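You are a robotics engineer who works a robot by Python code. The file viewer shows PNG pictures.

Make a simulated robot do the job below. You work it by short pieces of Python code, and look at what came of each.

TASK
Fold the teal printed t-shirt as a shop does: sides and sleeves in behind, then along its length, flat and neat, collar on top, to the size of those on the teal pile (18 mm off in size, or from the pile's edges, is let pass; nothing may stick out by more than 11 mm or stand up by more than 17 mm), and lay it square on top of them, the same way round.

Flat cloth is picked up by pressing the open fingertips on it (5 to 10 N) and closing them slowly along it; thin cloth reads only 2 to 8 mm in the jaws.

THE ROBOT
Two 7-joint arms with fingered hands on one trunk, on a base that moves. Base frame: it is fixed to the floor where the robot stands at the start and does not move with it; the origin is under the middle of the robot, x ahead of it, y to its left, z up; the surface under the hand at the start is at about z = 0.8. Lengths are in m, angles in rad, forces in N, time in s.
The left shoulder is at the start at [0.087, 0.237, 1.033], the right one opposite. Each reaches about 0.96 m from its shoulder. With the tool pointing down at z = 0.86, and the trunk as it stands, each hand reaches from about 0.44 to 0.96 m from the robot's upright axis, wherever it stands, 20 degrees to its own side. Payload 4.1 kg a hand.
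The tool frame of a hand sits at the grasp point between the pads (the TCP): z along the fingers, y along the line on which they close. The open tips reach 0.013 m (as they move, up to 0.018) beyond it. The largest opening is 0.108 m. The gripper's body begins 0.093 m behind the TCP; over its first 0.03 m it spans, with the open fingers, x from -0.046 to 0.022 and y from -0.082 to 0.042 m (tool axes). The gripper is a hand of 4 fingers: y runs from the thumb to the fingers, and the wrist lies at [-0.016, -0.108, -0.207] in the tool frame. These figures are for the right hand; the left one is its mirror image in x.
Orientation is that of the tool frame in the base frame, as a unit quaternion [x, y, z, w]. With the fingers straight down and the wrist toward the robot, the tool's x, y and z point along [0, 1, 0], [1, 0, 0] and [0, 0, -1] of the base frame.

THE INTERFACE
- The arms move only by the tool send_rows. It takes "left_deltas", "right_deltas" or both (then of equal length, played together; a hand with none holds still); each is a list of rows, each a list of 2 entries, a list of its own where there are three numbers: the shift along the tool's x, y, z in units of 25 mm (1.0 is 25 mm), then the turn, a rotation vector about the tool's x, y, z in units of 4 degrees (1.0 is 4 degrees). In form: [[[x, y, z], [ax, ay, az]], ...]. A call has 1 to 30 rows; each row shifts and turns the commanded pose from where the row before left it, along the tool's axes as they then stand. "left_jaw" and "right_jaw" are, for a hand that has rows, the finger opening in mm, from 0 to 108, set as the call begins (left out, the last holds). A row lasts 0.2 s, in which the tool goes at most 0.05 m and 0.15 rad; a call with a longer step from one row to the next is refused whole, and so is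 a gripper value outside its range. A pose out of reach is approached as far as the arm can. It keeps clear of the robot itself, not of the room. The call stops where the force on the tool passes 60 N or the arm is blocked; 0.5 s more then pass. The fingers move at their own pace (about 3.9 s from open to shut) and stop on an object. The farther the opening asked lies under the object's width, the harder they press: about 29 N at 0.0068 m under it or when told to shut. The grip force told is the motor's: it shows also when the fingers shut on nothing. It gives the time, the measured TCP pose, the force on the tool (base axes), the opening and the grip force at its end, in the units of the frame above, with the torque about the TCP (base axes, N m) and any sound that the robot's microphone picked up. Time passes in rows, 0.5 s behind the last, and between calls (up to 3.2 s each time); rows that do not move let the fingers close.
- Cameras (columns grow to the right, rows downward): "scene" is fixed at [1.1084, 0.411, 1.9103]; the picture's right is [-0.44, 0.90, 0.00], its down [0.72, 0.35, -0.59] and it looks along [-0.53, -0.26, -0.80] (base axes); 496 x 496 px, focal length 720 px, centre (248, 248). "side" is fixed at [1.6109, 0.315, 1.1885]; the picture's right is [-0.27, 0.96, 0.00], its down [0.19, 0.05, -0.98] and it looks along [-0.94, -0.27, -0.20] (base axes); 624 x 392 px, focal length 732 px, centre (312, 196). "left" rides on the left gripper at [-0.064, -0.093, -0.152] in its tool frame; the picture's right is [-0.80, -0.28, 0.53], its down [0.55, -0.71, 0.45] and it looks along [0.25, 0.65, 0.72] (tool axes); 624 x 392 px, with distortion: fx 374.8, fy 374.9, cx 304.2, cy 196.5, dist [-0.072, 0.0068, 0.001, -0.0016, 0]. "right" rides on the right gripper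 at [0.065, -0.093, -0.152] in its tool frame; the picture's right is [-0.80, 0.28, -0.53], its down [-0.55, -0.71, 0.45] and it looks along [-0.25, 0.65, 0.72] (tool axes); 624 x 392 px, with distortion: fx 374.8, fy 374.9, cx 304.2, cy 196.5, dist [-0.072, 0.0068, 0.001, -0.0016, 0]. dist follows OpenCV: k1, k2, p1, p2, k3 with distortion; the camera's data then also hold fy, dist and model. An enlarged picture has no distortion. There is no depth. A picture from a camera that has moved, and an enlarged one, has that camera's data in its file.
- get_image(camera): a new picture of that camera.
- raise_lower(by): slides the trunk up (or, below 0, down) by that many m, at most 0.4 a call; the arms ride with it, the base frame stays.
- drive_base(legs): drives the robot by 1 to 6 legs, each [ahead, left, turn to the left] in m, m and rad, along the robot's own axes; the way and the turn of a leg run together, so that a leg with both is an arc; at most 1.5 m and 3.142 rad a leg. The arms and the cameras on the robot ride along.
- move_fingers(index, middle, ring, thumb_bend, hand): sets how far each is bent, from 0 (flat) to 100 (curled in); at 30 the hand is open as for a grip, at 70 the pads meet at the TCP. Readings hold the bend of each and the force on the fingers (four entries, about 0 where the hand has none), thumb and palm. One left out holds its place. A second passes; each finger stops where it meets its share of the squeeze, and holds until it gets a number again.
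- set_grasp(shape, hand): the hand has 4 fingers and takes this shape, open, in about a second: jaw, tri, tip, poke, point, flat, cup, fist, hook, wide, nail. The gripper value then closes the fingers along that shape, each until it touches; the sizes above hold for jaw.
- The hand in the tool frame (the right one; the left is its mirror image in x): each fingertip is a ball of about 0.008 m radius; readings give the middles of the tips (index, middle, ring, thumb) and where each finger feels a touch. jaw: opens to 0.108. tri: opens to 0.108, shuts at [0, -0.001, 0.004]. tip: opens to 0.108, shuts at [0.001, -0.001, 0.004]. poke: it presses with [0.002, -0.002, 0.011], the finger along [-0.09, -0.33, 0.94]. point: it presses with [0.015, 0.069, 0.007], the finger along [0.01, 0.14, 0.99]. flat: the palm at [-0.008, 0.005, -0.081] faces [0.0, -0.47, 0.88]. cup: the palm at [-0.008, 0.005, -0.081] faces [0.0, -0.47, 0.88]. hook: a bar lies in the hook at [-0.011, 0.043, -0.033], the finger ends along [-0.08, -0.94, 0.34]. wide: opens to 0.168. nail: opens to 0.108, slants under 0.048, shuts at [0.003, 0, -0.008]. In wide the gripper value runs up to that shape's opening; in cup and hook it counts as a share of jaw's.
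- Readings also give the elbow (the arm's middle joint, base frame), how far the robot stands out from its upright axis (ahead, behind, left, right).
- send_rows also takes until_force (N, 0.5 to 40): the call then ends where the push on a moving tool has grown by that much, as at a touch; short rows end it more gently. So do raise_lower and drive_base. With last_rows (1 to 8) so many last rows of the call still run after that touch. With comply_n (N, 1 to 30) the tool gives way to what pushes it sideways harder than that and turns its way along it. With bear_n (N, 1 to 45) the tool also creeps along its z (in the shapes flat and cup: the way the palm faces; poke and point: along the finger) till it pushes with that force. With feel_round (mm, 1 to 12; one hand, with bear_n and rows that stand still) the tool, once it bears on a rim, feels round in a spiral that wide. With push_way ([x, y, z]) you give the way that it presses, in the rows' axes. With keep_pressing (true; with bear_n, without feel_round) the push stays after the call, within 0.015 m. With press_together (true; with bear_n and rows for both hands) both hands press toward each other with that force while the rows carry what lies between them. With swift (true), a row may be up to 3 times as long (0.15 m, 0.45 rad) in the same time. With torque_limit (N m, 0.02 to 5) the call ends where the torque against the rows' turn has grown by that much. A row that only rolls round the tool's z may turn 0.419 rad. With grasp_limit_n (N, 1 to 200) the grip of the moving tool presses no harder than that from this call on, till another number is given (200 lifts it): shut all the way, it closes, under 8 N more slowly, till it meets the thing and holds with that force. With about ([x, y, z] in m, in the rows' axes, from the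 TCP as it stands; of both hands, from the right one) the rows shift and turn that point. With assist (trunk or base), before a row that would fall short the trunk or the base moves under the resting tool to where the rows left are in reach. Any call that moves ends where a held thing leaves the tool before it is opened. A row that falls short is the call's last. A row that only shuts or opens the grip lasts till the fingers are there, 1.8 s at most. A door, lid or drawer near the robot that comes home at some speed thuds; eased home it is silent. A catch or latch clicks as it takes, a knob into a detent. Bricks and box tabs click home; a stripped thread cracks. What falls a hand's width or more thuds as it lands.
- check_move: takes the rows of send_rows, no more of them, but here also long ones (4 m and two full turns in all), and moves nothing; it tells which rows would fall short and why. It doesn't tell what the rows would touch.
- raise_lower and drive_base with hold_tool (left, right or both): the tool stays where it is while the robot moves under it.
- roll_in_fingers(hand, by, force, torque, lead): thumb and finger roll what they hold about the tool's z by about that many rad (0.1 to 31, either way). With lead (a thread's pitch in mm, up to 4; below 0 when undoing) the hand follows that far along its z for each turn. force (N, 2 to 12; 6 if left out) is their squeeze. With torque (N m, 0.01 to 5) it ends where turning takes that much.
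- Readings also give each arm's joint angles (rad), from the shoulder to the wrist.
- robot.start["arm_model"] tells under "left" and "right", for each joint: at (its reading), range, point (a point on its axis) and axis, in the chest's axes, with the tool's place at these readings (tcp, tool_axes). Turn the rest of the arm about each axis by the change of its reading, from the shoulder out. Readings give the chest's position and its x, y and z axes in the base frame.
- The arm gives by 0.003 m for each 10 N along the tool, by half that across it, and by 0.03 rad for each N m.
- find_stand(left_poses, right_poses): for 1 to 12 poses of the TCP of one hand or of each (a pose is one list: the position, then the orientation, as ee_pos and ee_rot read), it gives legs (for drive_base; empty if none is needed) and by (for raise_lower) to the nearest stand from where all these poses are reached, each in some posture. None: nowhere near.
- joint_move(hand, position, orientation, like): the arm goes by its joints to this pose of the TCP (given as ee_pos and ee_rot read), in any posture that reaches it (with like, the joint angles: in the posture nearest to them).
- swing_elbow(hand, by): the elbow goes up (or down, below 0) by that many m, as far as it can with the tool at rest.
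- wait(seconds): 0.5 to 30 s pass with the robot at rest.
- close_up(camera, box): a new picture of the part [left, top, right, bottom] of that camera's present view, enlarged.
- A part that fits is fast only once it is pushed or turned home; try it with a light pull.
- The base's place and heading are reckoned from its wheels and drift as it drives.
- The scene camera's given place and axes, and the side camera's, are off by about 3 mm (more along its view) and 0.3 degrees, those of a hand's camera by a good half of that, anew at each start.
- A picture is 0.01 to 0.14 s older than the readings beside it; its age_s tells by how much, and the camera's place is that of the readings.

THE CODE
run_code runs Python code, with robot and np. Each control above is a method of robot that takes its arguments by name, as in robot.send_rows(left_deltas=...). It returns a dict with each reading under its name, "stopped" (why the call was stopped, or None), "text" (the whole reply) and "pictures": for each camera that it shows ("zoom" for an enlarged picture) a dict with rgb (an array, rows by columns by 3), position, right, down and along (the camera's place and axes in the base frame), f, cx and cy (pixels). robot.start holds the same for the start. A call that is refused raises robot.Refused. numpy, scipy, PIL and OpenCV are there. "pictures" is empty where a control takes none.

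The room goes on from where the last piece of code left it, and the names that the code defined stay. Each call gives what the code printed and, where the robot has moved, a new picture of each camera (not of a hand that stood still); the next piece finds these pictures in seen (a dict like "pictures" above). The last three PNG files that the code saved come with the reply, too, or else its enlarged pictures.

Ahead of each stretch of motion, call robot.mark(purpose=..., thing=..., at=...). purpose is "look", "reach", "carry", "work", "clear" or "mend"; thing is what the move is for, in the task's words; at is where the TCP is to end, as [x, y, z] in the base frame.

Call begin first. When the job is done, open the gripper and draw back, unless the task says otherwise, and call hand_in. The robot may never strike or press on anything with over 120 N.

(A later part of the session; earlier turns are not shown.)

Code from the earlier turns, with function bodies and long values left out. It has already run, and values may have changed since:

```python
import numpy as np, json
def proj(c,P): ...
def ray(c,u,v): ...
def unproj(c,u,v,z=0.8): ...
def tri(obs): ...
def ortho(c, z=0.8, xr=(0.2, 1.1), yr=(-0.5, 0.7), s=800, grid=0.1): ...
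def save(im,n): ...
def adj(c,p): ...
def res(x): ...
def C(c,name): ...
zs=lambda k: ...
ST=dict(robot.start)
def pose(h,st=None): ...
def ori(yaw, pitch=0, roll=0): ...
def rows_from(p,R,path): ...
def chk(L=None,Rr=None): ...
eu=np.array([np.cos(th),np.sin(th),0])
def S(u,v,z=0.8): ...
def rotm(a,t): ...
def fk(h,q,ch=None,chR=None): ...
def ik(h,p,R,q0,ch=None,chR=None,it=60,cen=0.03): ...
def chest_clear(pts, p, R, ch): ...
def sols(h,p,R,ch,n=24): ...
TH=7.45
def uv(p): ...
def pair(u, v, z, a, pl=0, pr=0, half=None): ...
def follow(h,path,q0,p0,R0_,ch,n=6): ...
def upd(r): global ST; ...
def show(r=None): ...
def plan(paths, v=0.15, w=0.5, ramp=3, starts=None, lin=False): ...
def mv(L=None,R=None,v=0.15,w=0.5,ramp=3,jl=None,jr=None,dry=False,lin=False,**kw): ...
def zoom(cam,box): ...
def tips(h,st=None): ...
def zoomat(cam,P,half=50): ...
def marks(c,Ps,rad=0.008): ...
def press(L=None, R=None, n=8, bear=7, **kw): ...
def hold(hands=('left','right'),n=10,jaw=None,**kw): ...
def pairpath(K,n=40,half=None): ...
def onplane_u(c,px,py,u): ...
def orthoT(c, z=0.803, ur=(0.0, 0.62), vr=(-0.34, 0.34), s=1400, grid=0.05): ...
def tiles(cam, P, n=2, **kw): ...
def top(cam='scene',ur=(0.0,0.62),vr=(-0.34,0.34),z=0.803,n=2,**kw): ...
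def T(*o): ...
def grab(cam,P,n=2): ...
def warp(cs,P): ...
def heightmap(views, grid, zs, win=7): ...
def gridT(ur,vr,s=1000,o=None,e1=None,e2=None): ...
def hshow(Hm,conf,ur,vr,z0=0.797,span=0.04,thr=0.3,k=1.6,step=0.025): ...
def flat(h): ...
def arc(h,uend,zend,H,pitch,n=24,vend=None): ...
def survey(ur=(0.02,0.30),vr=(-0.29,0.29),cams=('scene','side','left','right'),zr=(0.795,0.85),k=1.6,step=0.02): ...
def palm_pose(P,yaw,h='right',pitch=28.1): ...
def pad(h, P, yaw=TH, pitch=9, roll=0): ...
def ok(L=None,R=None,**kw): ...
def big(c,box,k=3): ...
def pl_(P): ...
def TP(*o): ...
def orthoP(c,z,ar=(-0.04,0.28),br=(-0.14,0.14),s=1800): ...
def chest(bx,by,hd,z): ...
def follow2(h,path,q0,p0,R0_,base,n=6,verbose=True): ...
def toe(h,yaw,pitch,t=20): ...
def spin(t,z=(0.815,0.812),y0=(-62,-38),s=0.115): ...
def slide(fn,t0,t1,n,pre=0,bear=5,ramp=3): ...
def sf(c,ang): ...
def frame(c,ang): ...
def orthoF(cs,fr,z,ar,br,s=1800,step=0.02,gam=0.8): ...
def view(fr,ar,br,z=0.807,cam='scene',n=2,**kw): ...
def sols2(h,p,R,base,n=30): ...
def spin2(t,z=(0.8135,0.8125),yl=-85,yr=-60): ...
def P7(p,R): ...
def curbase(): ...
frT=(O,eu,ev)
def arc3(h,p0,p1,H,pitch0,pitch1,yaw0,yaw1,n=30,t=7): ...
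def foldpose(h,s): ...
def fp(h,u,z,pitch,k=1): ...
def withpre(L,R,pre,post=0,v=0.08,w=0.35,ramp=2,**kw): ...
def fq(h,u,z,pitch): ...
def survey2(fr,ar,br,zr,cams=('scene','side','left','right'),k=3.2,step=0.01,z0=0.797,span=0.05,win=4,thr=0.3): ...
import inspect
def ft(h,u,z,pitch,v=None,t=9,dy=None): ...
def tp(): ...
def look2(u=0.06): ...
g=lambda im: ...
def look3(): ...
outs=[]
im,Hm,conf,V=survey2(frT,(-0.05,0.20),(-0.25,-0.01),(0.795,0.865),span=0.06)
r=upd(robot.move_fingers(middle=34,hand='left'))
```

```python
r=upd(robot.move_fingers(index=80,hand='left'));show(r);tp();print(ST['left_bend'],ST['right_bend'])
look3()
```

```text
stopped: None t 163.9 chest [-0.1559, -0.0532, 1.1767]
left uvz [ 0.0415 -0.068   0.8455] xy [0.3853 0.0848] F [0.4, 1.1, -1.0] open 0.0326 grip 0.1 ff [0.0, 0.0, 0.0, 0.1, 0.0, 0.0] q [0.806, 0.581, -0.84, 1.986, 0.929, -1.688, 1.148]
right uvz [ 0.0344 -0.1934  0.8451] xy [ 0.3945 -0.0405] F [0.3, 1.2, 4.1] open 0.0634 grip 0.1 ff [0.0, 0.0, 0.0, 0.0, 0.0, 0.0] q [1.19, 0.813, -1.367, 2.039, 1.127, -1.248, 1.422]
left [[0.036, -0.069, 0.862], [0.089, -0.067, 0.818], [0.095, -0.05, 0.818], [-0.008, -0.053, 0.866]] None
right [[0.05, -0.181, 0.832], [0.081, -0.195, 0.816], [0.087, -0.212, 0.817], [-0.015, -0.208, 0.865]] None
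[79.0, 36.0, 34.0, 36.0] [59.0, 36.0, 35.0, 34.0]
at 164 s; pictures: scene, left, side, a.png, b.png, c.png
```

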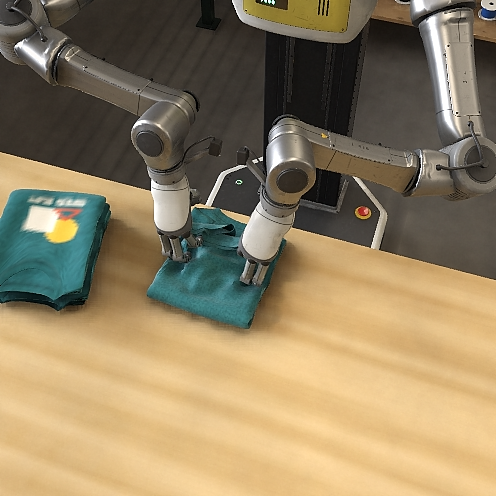

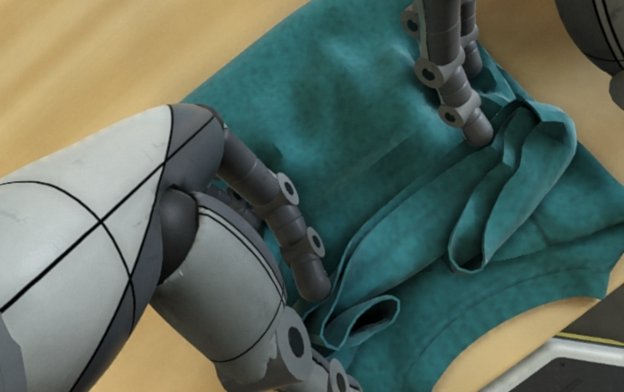

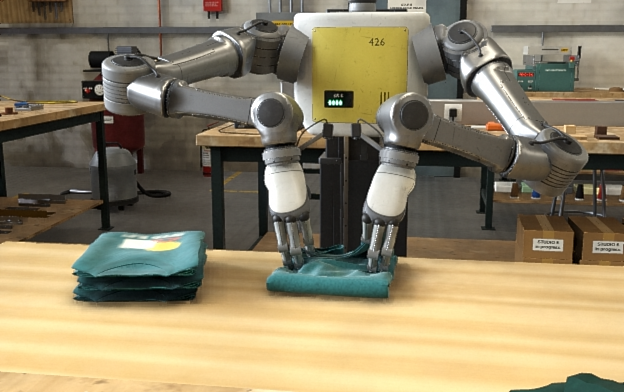

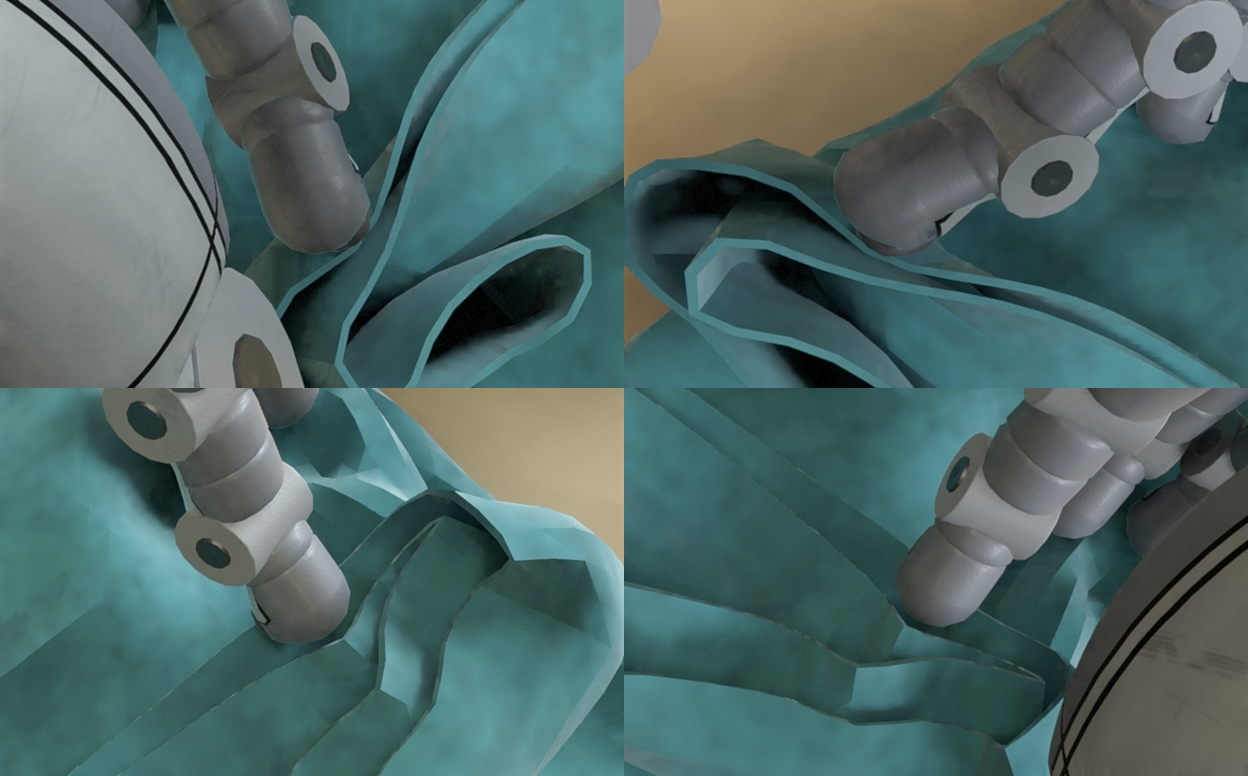

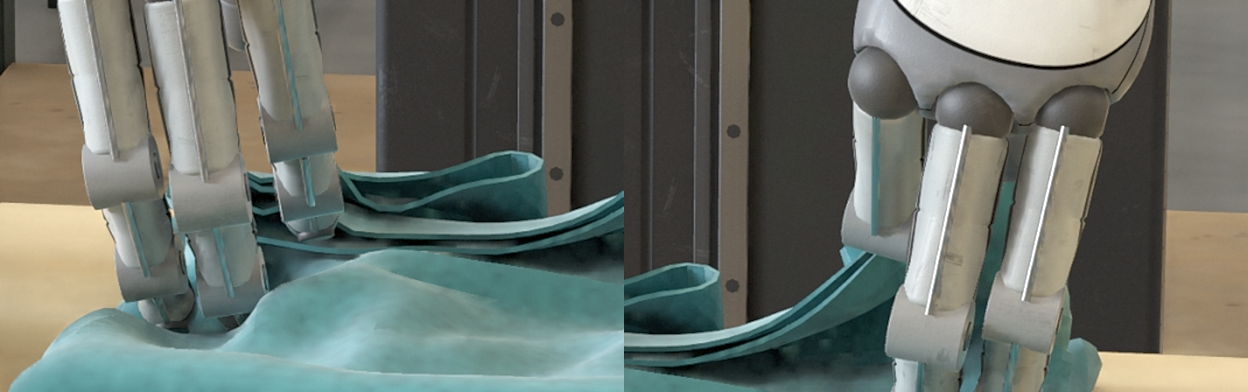

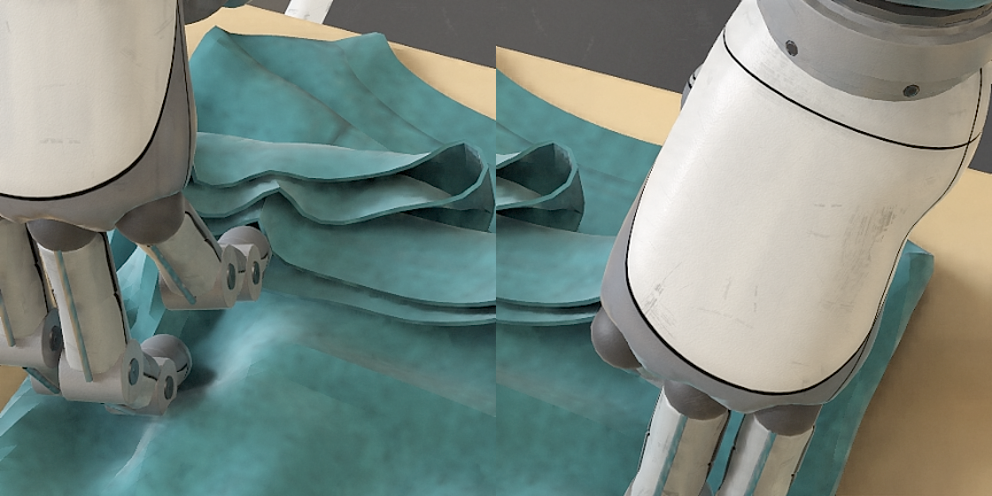

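```python
r=upd(robot.move_fingers(index=41,hand='right'));show(r);tp();print(ST['left_bend'],ST['right_bend'])
look3()
```

```text
stopped: None t 165.0 chest [-0.1559, -0.0532, 1.1767]
left uvz [ 0.0414 -0.0679  0.8455] xy [0.3852 0.0848] F [0.4, 1.1, -0.9] open 0.0326 grip 0.0 ff [0.0, 0.1, 0.0, 0.1, 0.0, 0.0] q [0.806, 0.581, -0.84, 1.986, 0.929, -1.688, 1.148]
right uvz [ 0.0343 -0.1934  0.8452] xy [ 0.3944 -0.0405] F [0.3, 1.2, 4.3] open 0.0876 grip 0.0 ff [0.0, 0.1, 0.0, 0.0, 0.0, 0.0] q [1.19, 0.813, -1.367, 2.039, 1.127, -1.248, 1.422]
left [[0.036, -0.07, 0.865], [0.089, -0.067, 0.818], [0.095, -0.049, 0.818], [-0.008, -0.053, 0.866]] None
right [[0.072, -0.177, 0.823], [0.081, -0.194, 0.816], [0.087, -0.212, 0.817], [-0.015, -0.208, 0.865]] None
[80.0, 36.0, 34.0, 36.0] [41.0, 36.0, 35.0, 34.0]
at 165 s; pictures: scene, right, side, a.png, b.png, c.png
```

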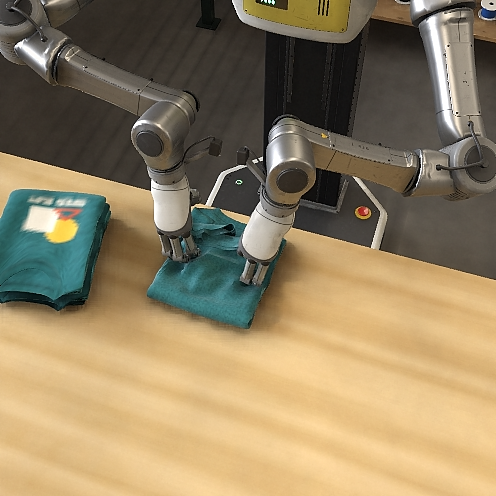

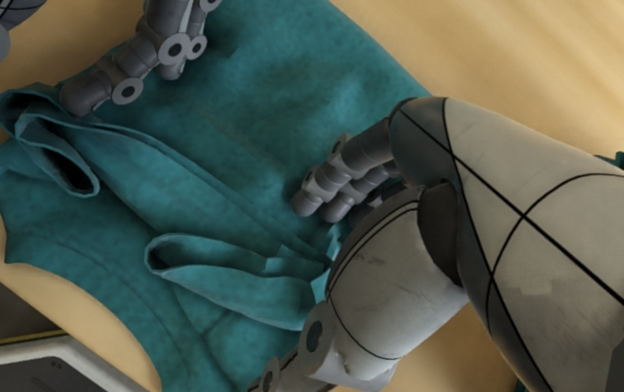

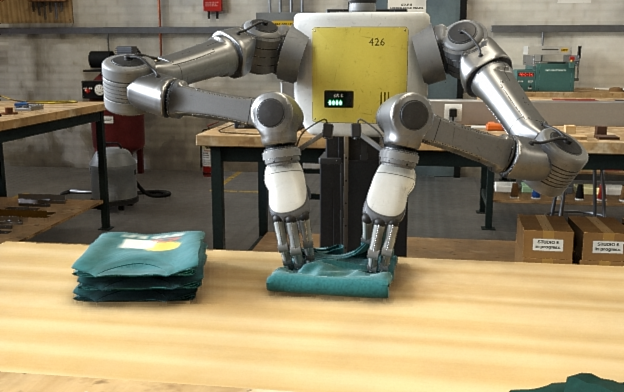

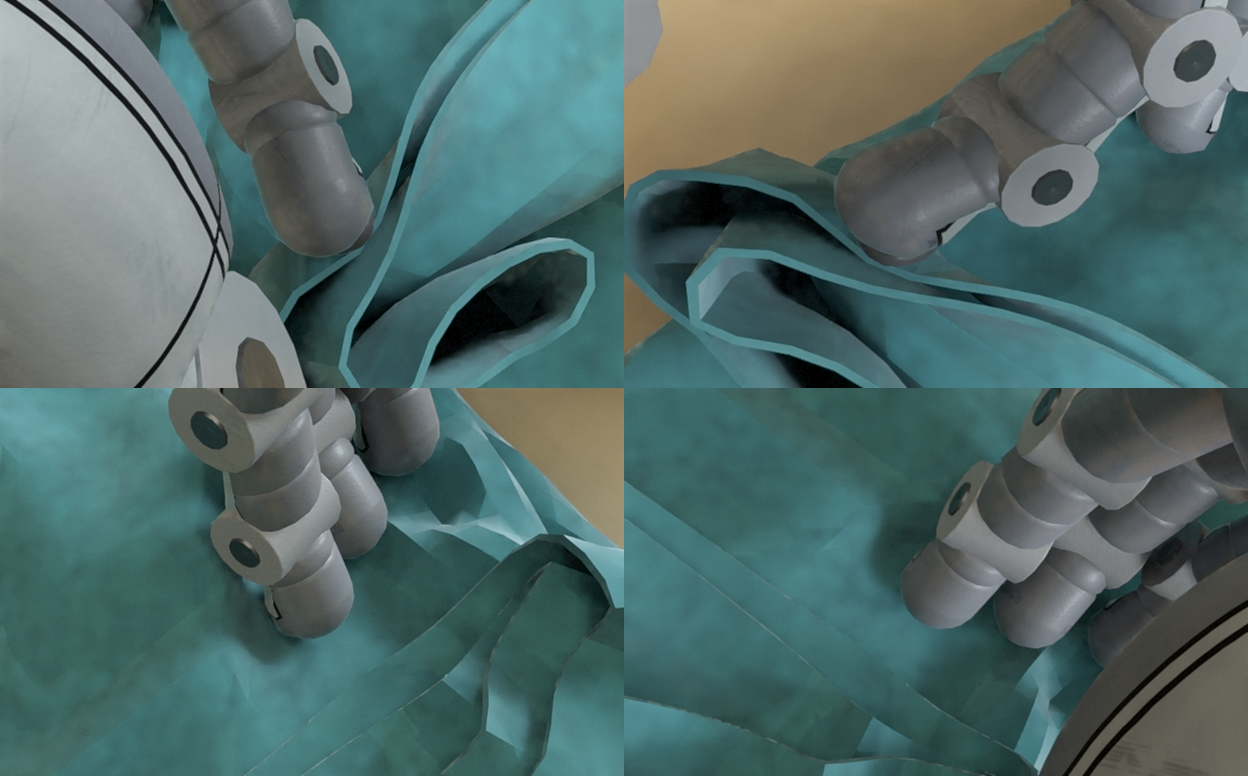

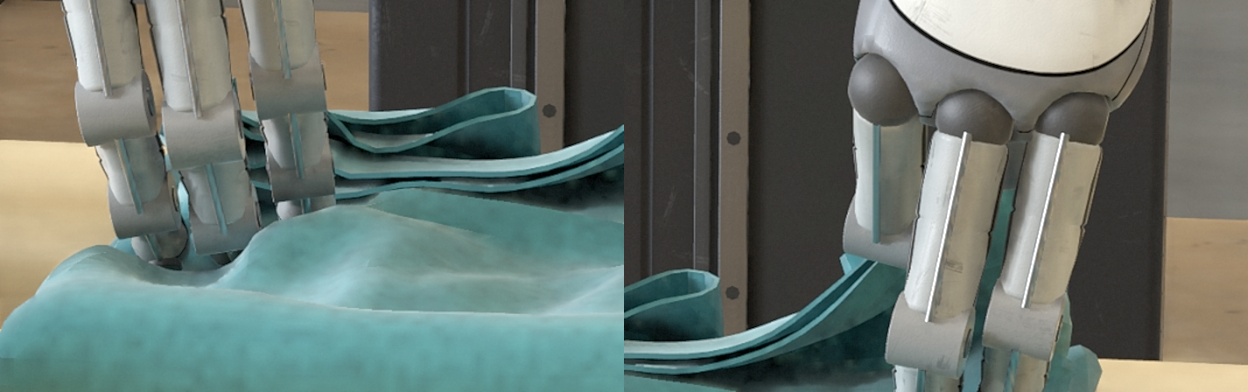

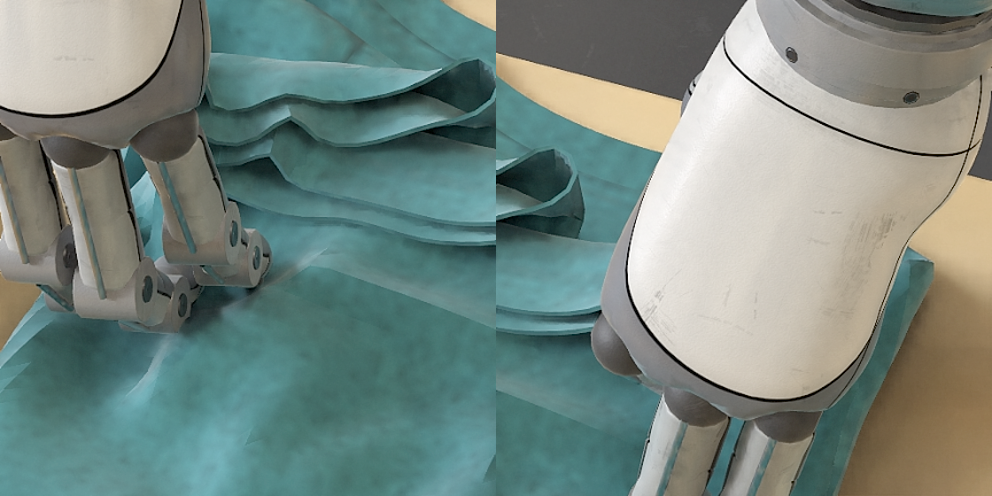

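```python
outs=[]
for cam in('scene','left','right','side'):
    o_,m_=view(frT,(0.0,0.10),(-0.235,-0.115),z=0.822,cam=cam,s=4000,n=1 if cam in('scene','side') else 3);outs.append(o_)
save(g(np.vstack([np.hstack(outs[:2]),np.hstack(outs[2:])])),'a.png')
```

```text
at 165 s; pictures: a.png
```

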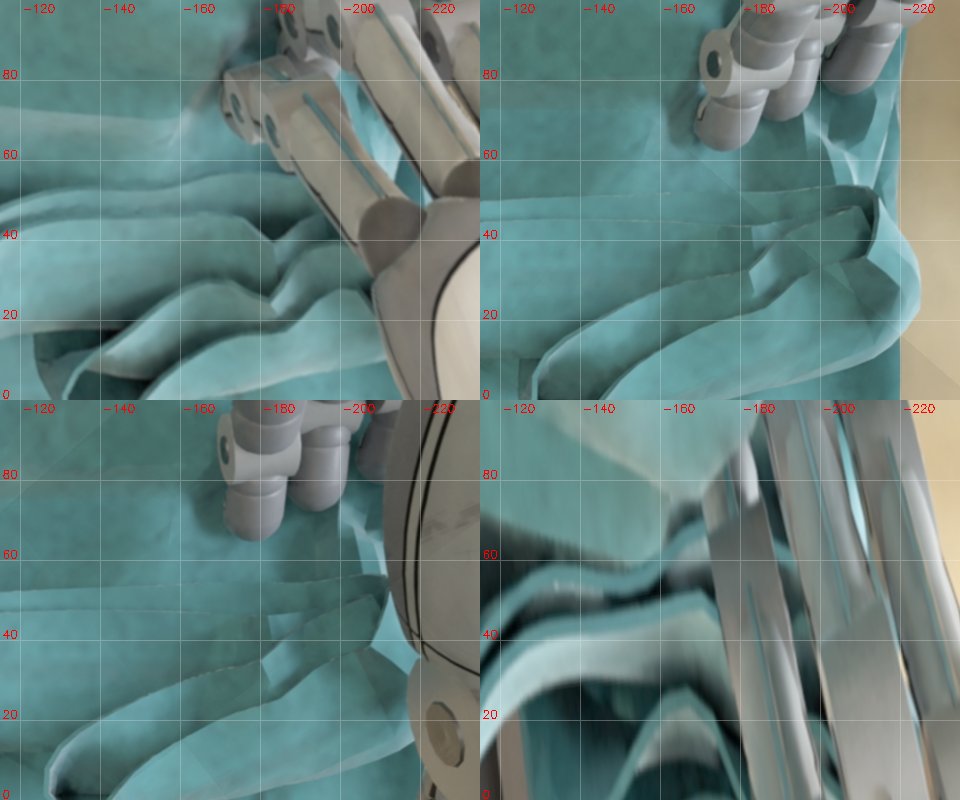

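```python
r=upd(robot.move_fingers(index=49,hand='right'));tp()
p0,Q0=pose('right');tm=np.array(tips('right'));off=Q0.inv().apply(tm-p0)
piv=(tm[1]+tm[2])/2;offp=(off[1]+off[2])/2
for t_ in(9,5):
    Q=toe('right',TH+10,-6,t_);P=piv+[0,0,-0.001]-Q.apply(offp)
    print(t_,[np.round(np.r_[uv(P+Q.apply(o))[:2],(P+Q.apply(o))[2]],4).tolist() for o in off]);ok(None,[(P,Q)])
```

```text
left [[0.036, -0.07, 0.865], [0.089, -0.067, 0.818], [0.095, -0.05, 0.818], [-0.008, -0.053, 0.866]] None
right [[0.063, -0.179, 0.827], [0.081, -0.194, 0.816], [0.087, -0.212, 0.817], [-0.016, -0.209, 0.866]] None
9 [[0.0608, -0.1794, 0.8205], [0.0812, -0.1939, 0.8148], [0.0868, -0.2119, 0.8167], [-0.0263, -0.211, 0.8294]]
7 rows; every row is in reach
5 [[0.0606, -0.1793, 0.8186], [0.0812, -0.194, 0.8141], [0.0868, -0.2117, 0.8174], [-0.0264, -0.2109, 0.8287]]
7 rows; every row is in reach
at 166 s; pictures: scene, right, side
```

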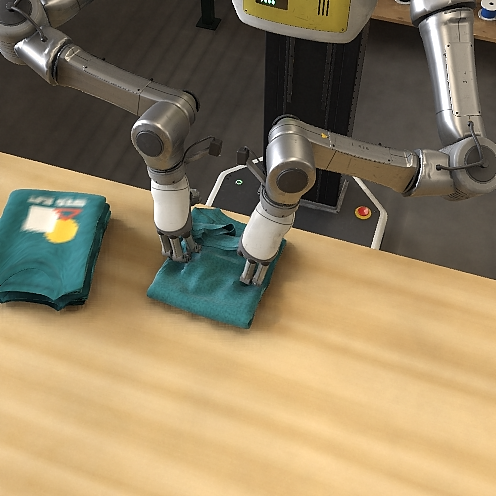

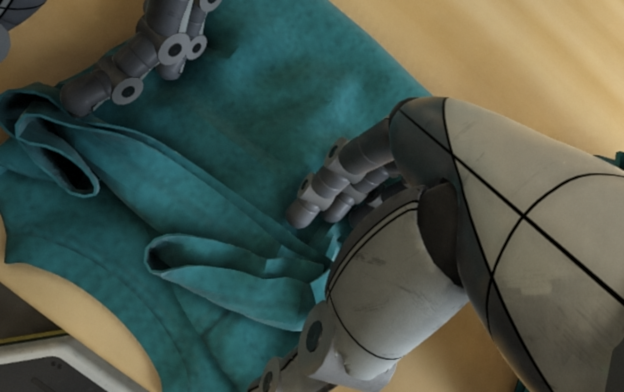

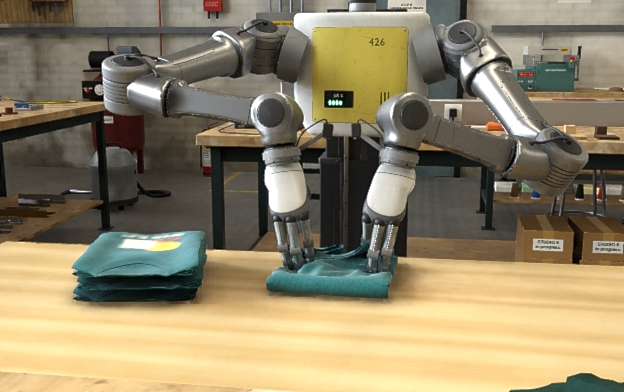

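```python
Q=toe('right',TH+10,-7,4);P=piv+0.0028*eu+[0,0,-0.001]-Q.apply(offp)
if ok(None,[(P,Q)],w=0.4):
    robot.mark(purpose='mend',thing='turned-back hem of the teal t-shirt',at=P.round(3).tolist())
    mv(None,[(P,Q)],w=0.4);tp();look3()
```

```text
8 rows; every row is in reach
stopped: None t 167.8 chest [-0.1562, -0.0535, 1.1767]
left uvz [ 0.0414 -0.0681  0.8456] xy [0.3852 0.0846] F [0.6, 1.2, -0.9] open 0.0326 grip 0.0 ff [0.0, 0.0, 0.1, 0.1, 0.0, 0.2] q [0.806, 0.581, -0.84, 1.986, 0.929, -1.688, 1.147]
right uvz [ 0.0306 -0.1942  0.8279] xy [ 0.3908 -0.0418] F [-1.5, -1.1, 3.4] open 0.0782 grip 0.1 ff [0.0, 0.0, 0.0, 0.0, 0.0, 0.1] q [1.084, 0.813, -1.459, 2.185, 0.592, -1.304, 1.585]
right err mm [0.1 0.1 1.4] deg 0.51
left [[0.036, -0.07, 0.865], [0.089, -0.067, 0.818], [0.095, -0.05, 0.818], [-0.008, -0.053, 0.866]] None
right [[0.063, -0.179, 0.82], [0.084, -0.194, 0.817], [0.09, -0.211, 0.819], [-0.023, -0.211, 0.831]] None
at 168 s; pictures: scene, right, side, a.png, b.png, c.png
```

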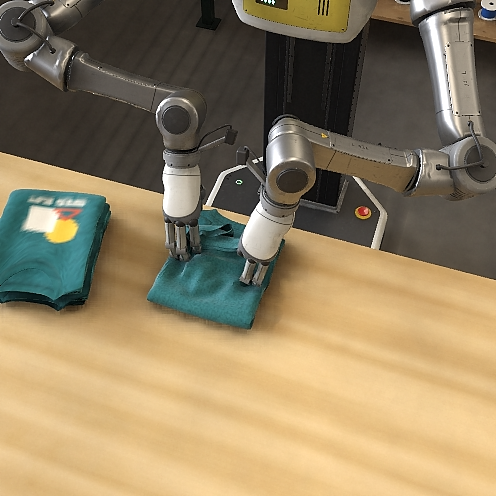

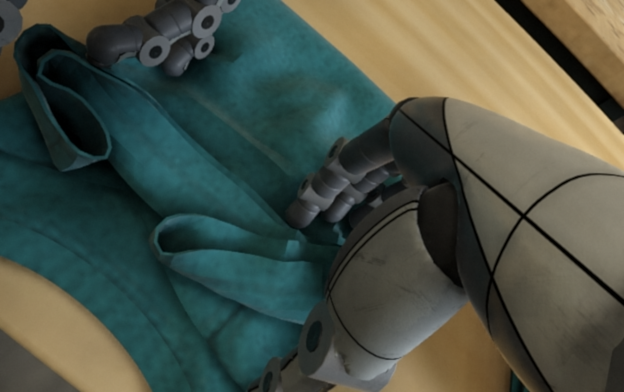

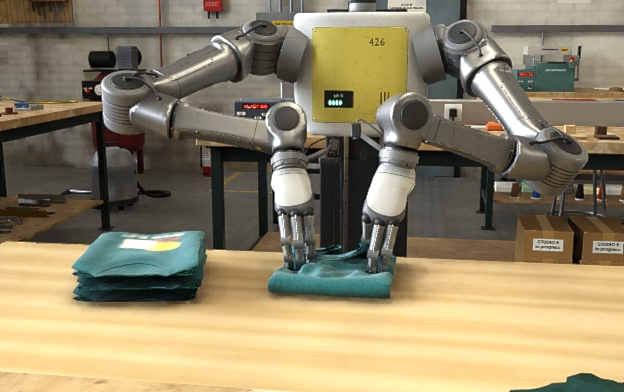

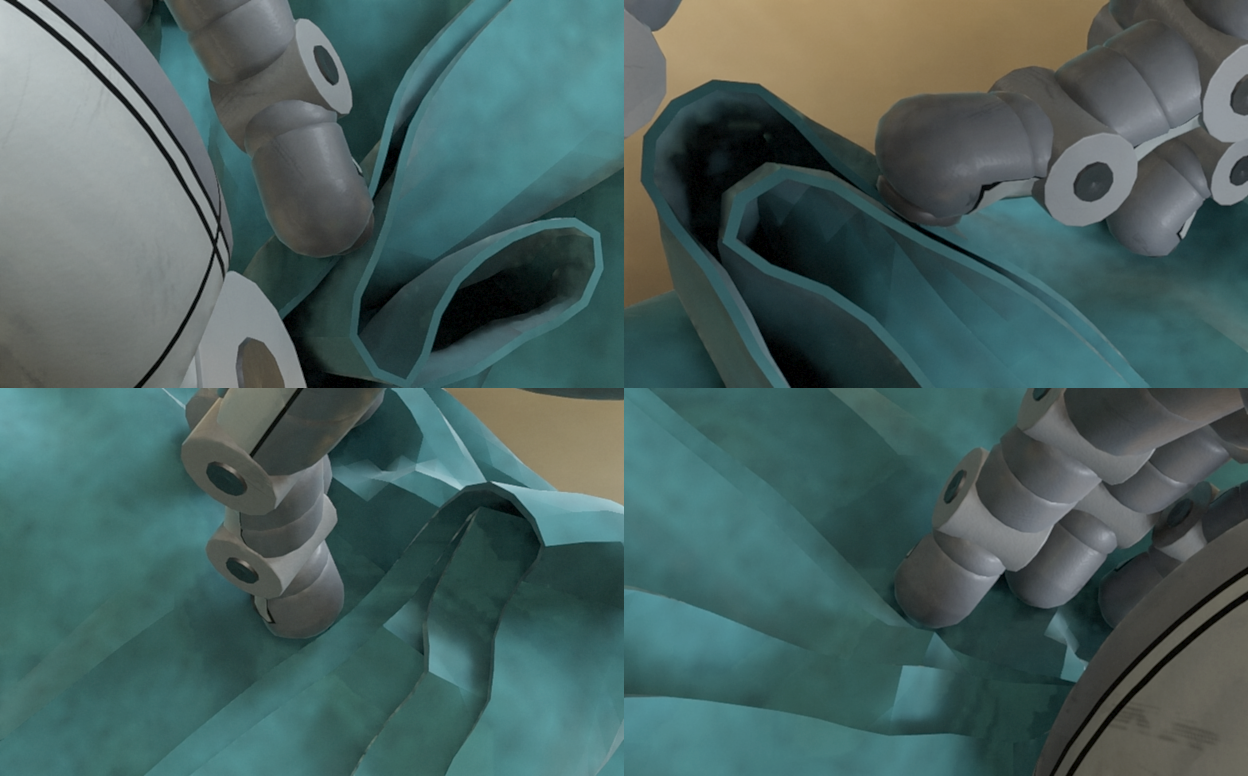

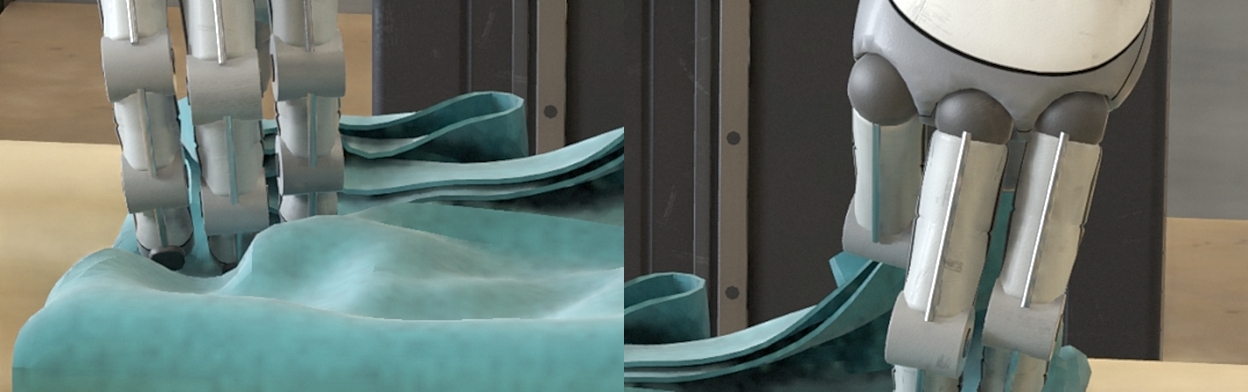

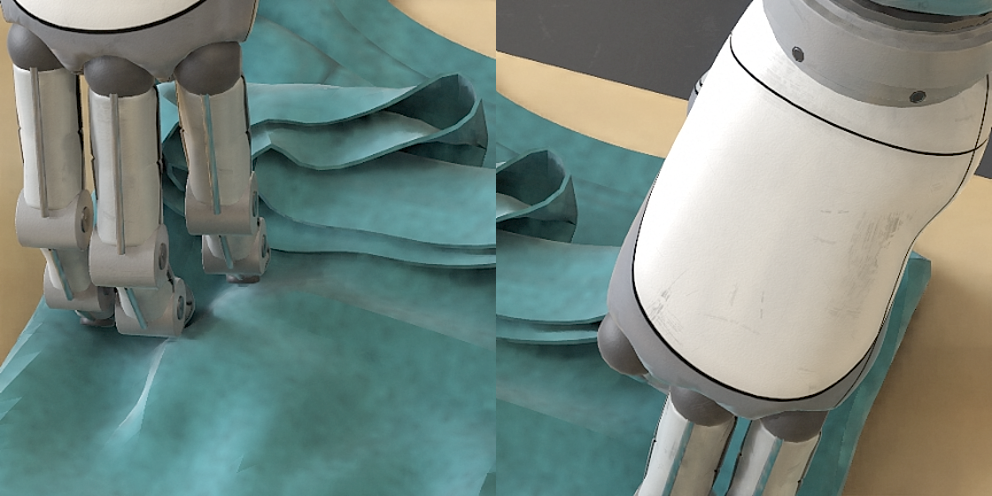

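```python
r=upd(robot.move_fingers(index=62,hand='right'));tp();look3()
```

```text
left [[0.036, -0.07, 0.865], [0.089, -0.067, 0.818], [0.095, -0.05, 0.818], [-0.008, -0.053, 0.866]] None
right [[0.048, -0.182, 0.822], [0.084, -0.194, 0.817], [0.09, -0.211, 0.819], [-0.022, -0.211, 0.831]] None
at 169 s; pictures: scene, right, side, a.png, b.png, c.png
```

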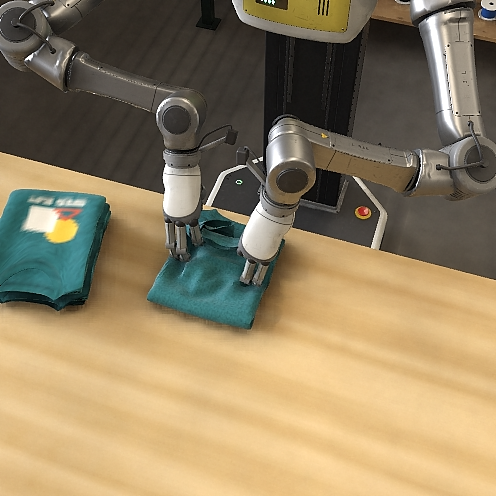

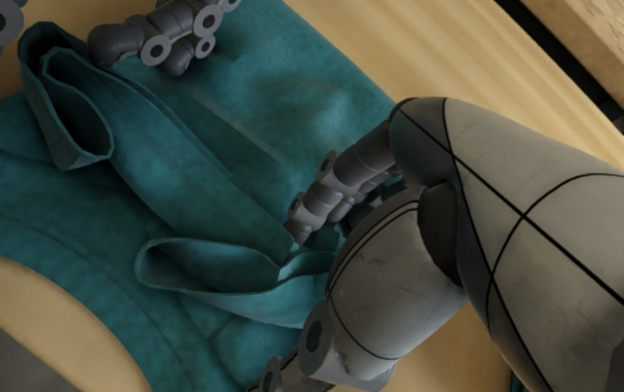

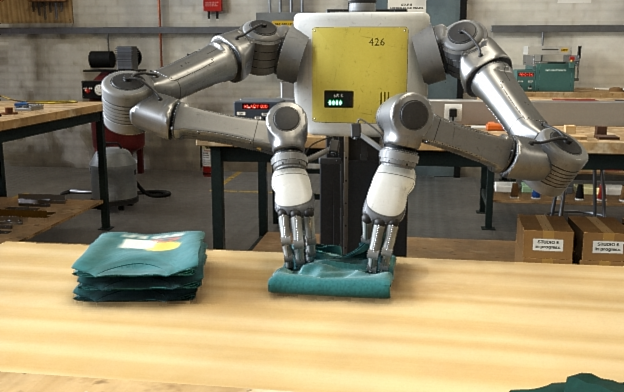

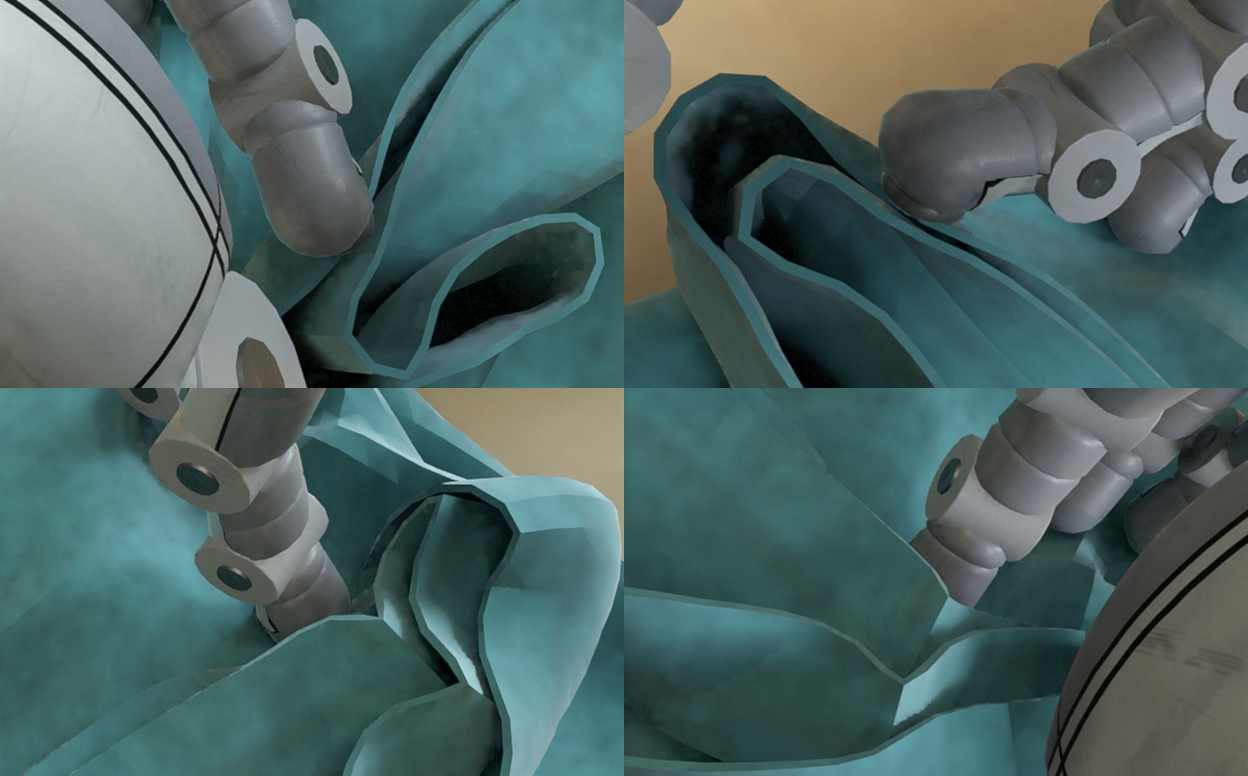

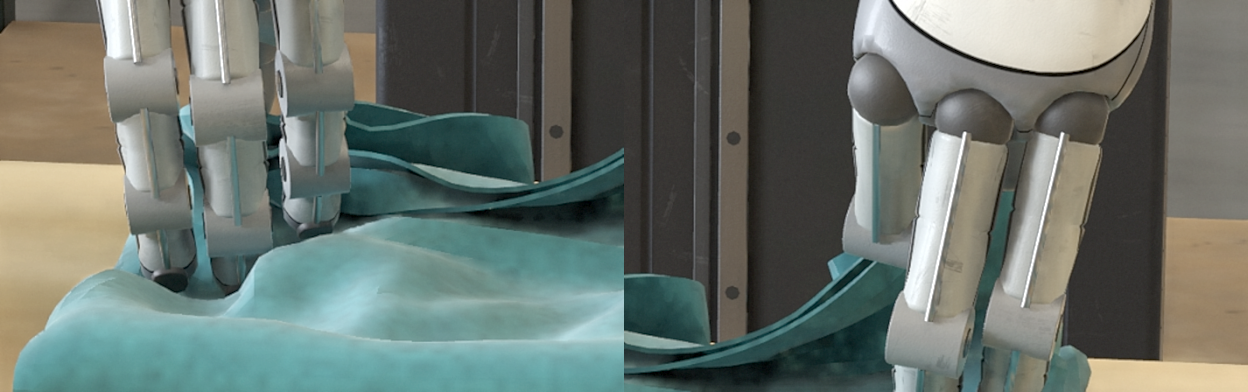

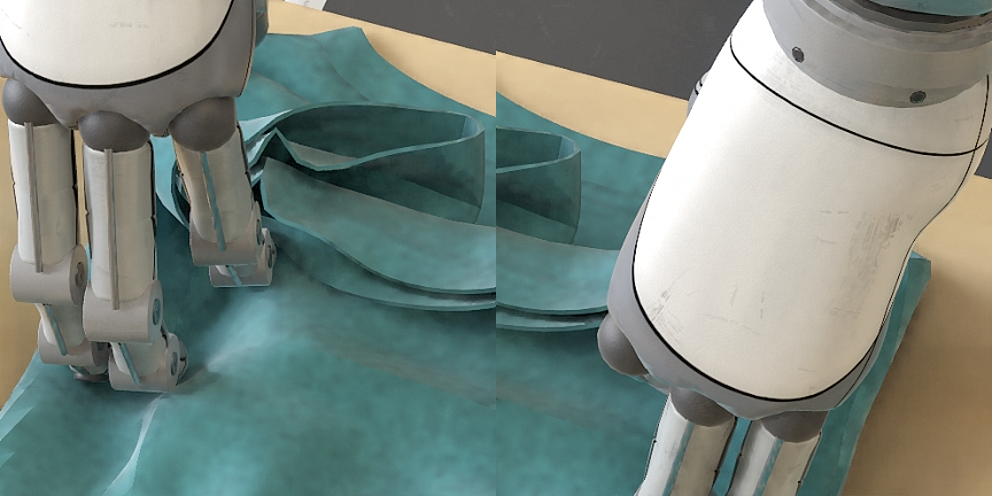

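```python
def offs(h):
    p0,Q0=pose(h);return Q0.inv().apply(np.array(tips(h))-p0)
def at(h,i,P,Q,o=None):
    o=offs(h) if o is None else o
    return (np.asarray(P)-Q.apply(o[i]),Q)
QL=toe('left',TH-10,-25,9);QR=toe('right',TH+10,-25,9)
L=[at('left',1,S(0.091,-0.067,0.827),QL)];Rk=[at('right',1,S(0.082,-0.193,0.827),QR)]
o=offs('right');print([np.round(np.r_[uv(Rk[0][0]+QR.apply(x))[:2],(Rk[0][0]+QR.apply(x))[2]],4).tolist() for x in o])
if ok(L,Rk,w=0.4):
    robot.mark(purpose='mend',thing='turned-back hem of the teal t-shirt',at=Rk[0][0].round(3).tolist())
    mv(L,Rk,w=0.4)
    upd(robot.move_fingers(index=62,middle=62,ring=62,hand='right'));upd(robot.move_fingers(index=60,middle=60,ring=60,hand='left'))
    tp();look3()
```

```text
[[0.0499, -0.1802, 0.8442], [0.082, -0.193, 0.827], [0.0877, -0.2101, 0.8271], [-0.0146, -0.2071, 0.8745]]
8 rows; every row is in reach
stopped: None t 171.0 chest [-0.1552, -0.0531, 1.1762]
left uvz [ 0.0429 -0.0685  0.854 ] xy [0.3867 0.0844] F [0.0, 0.4, -2.2] open 0.0326 grip 0.1 ff [0.1, 0.0, 0.0, 0.0, 0.0, 0.0] q [0.819, 0.583, -0.829, 1.993, 0.944, -1.703, 1.154]
right uvz [ 0.0353 -0.1919  0.8532] xy [ 0.3952 -0.0389] F [0.6, 0.3, -0.6] open 0.061 grip 0.0 ff [0.1, 0.0, 0.0, 0.0, 0.1, 0.1] q [1.208, 0.817, -1.361, 2.042, 1.15, -1.257, 1.426]
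left err mm [-0.2 -0.2 -0.4] deg 0.3
right err mm [ 0.4 -0.  -1.7] deg 0.56
left [[0.057, -0.08, 0.843], [0.061, -0.063, 0.84], [0.065, -0.045, 0.84], [-0.006, -0.053, 0.874]] None
right [[0.05, -0.18, 0.842], [0.051, -0.197, 0.841], [0.056, -0.217, 0.841], [-0.014, -0.207, 0.873]] None
at 174 s; pictures: scene, right, left, side, a.png, b.png, c.png
```

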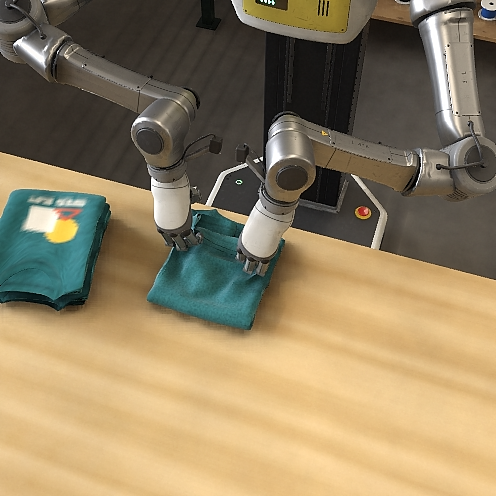

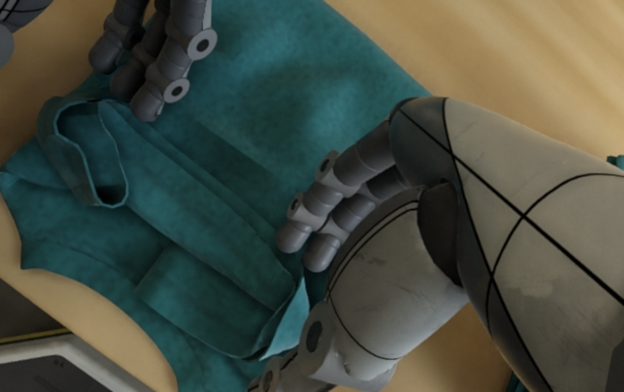

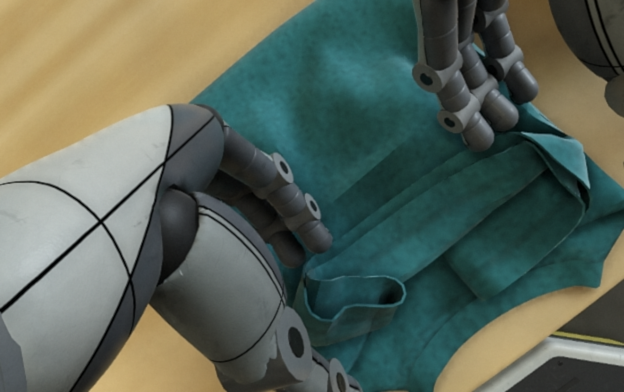

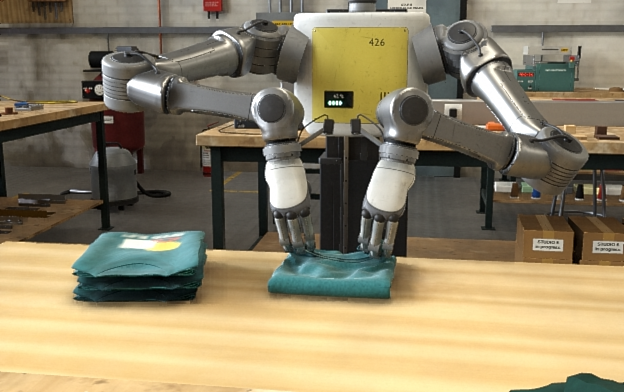

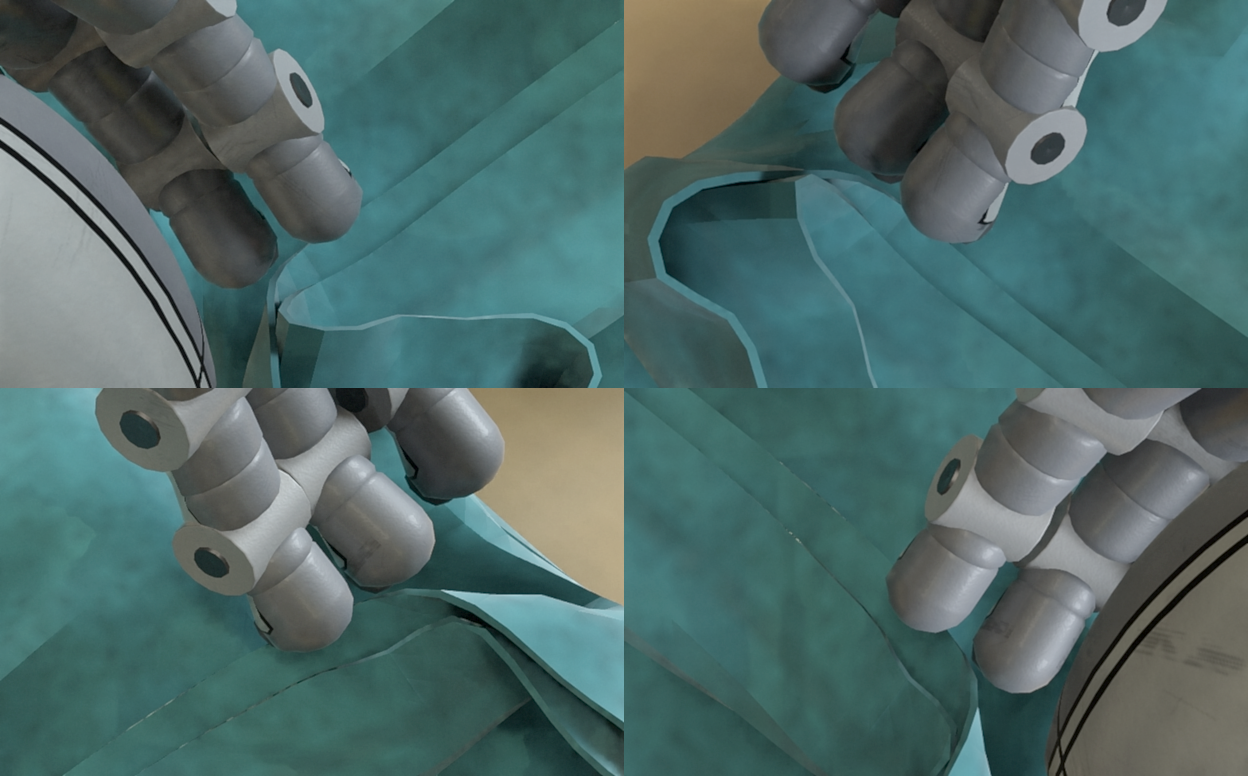

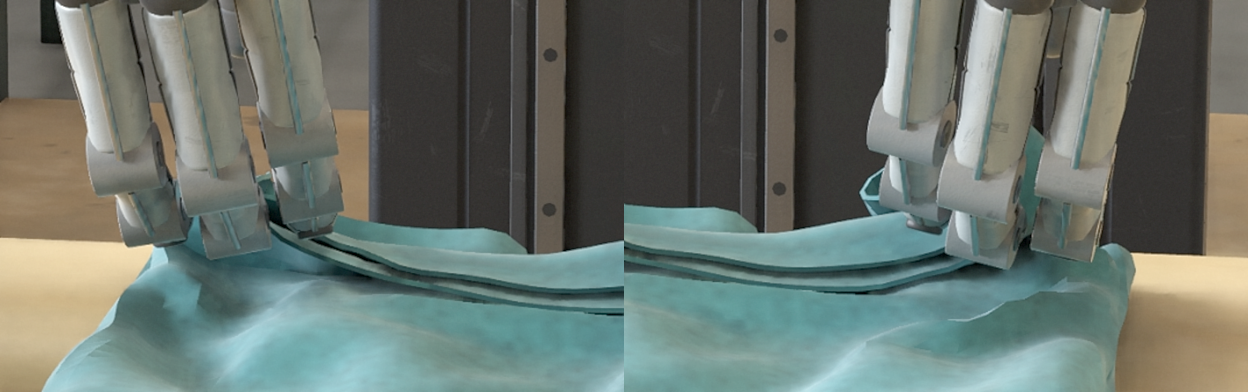

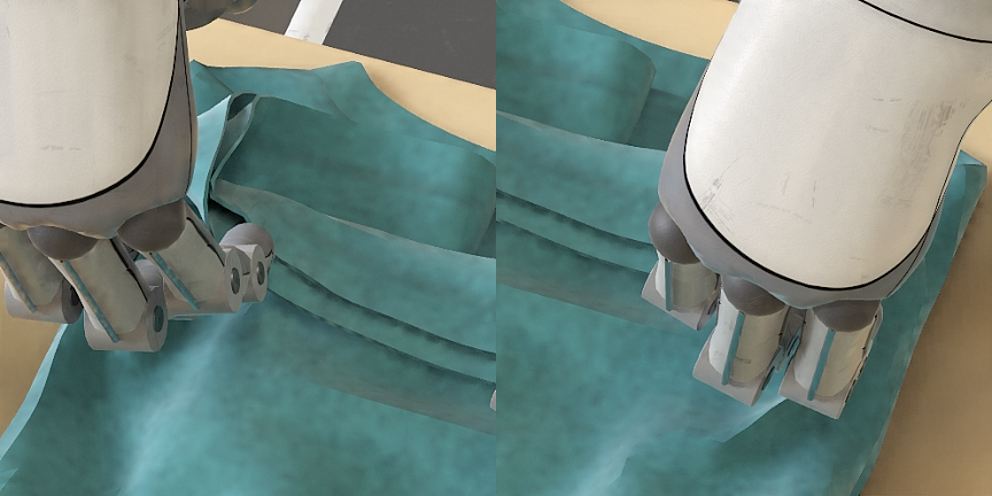

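```python
outs=[]
for cam in('scene','left','right','side'):
    o_,m_=view(frT,(-0.06,0.11),(-0.24,-0.02),z=0.825,cam=cam,s=3200,n=2 if cam in('scene','side') else 3);outs.append(o_)
save(g(np.vstack([np.hstack(outs[:2]),np.hstack(outs[2:])])),'a.png')
im,Hm,conf,V=survey2(frT,(-0.05,0.12),(-0.24,-0.02),(0.795,0.865),span=0.06,k=5,win=3)
save(im,'h.png')
```

```text
at 174 s; pictures: a.png, h.png
```

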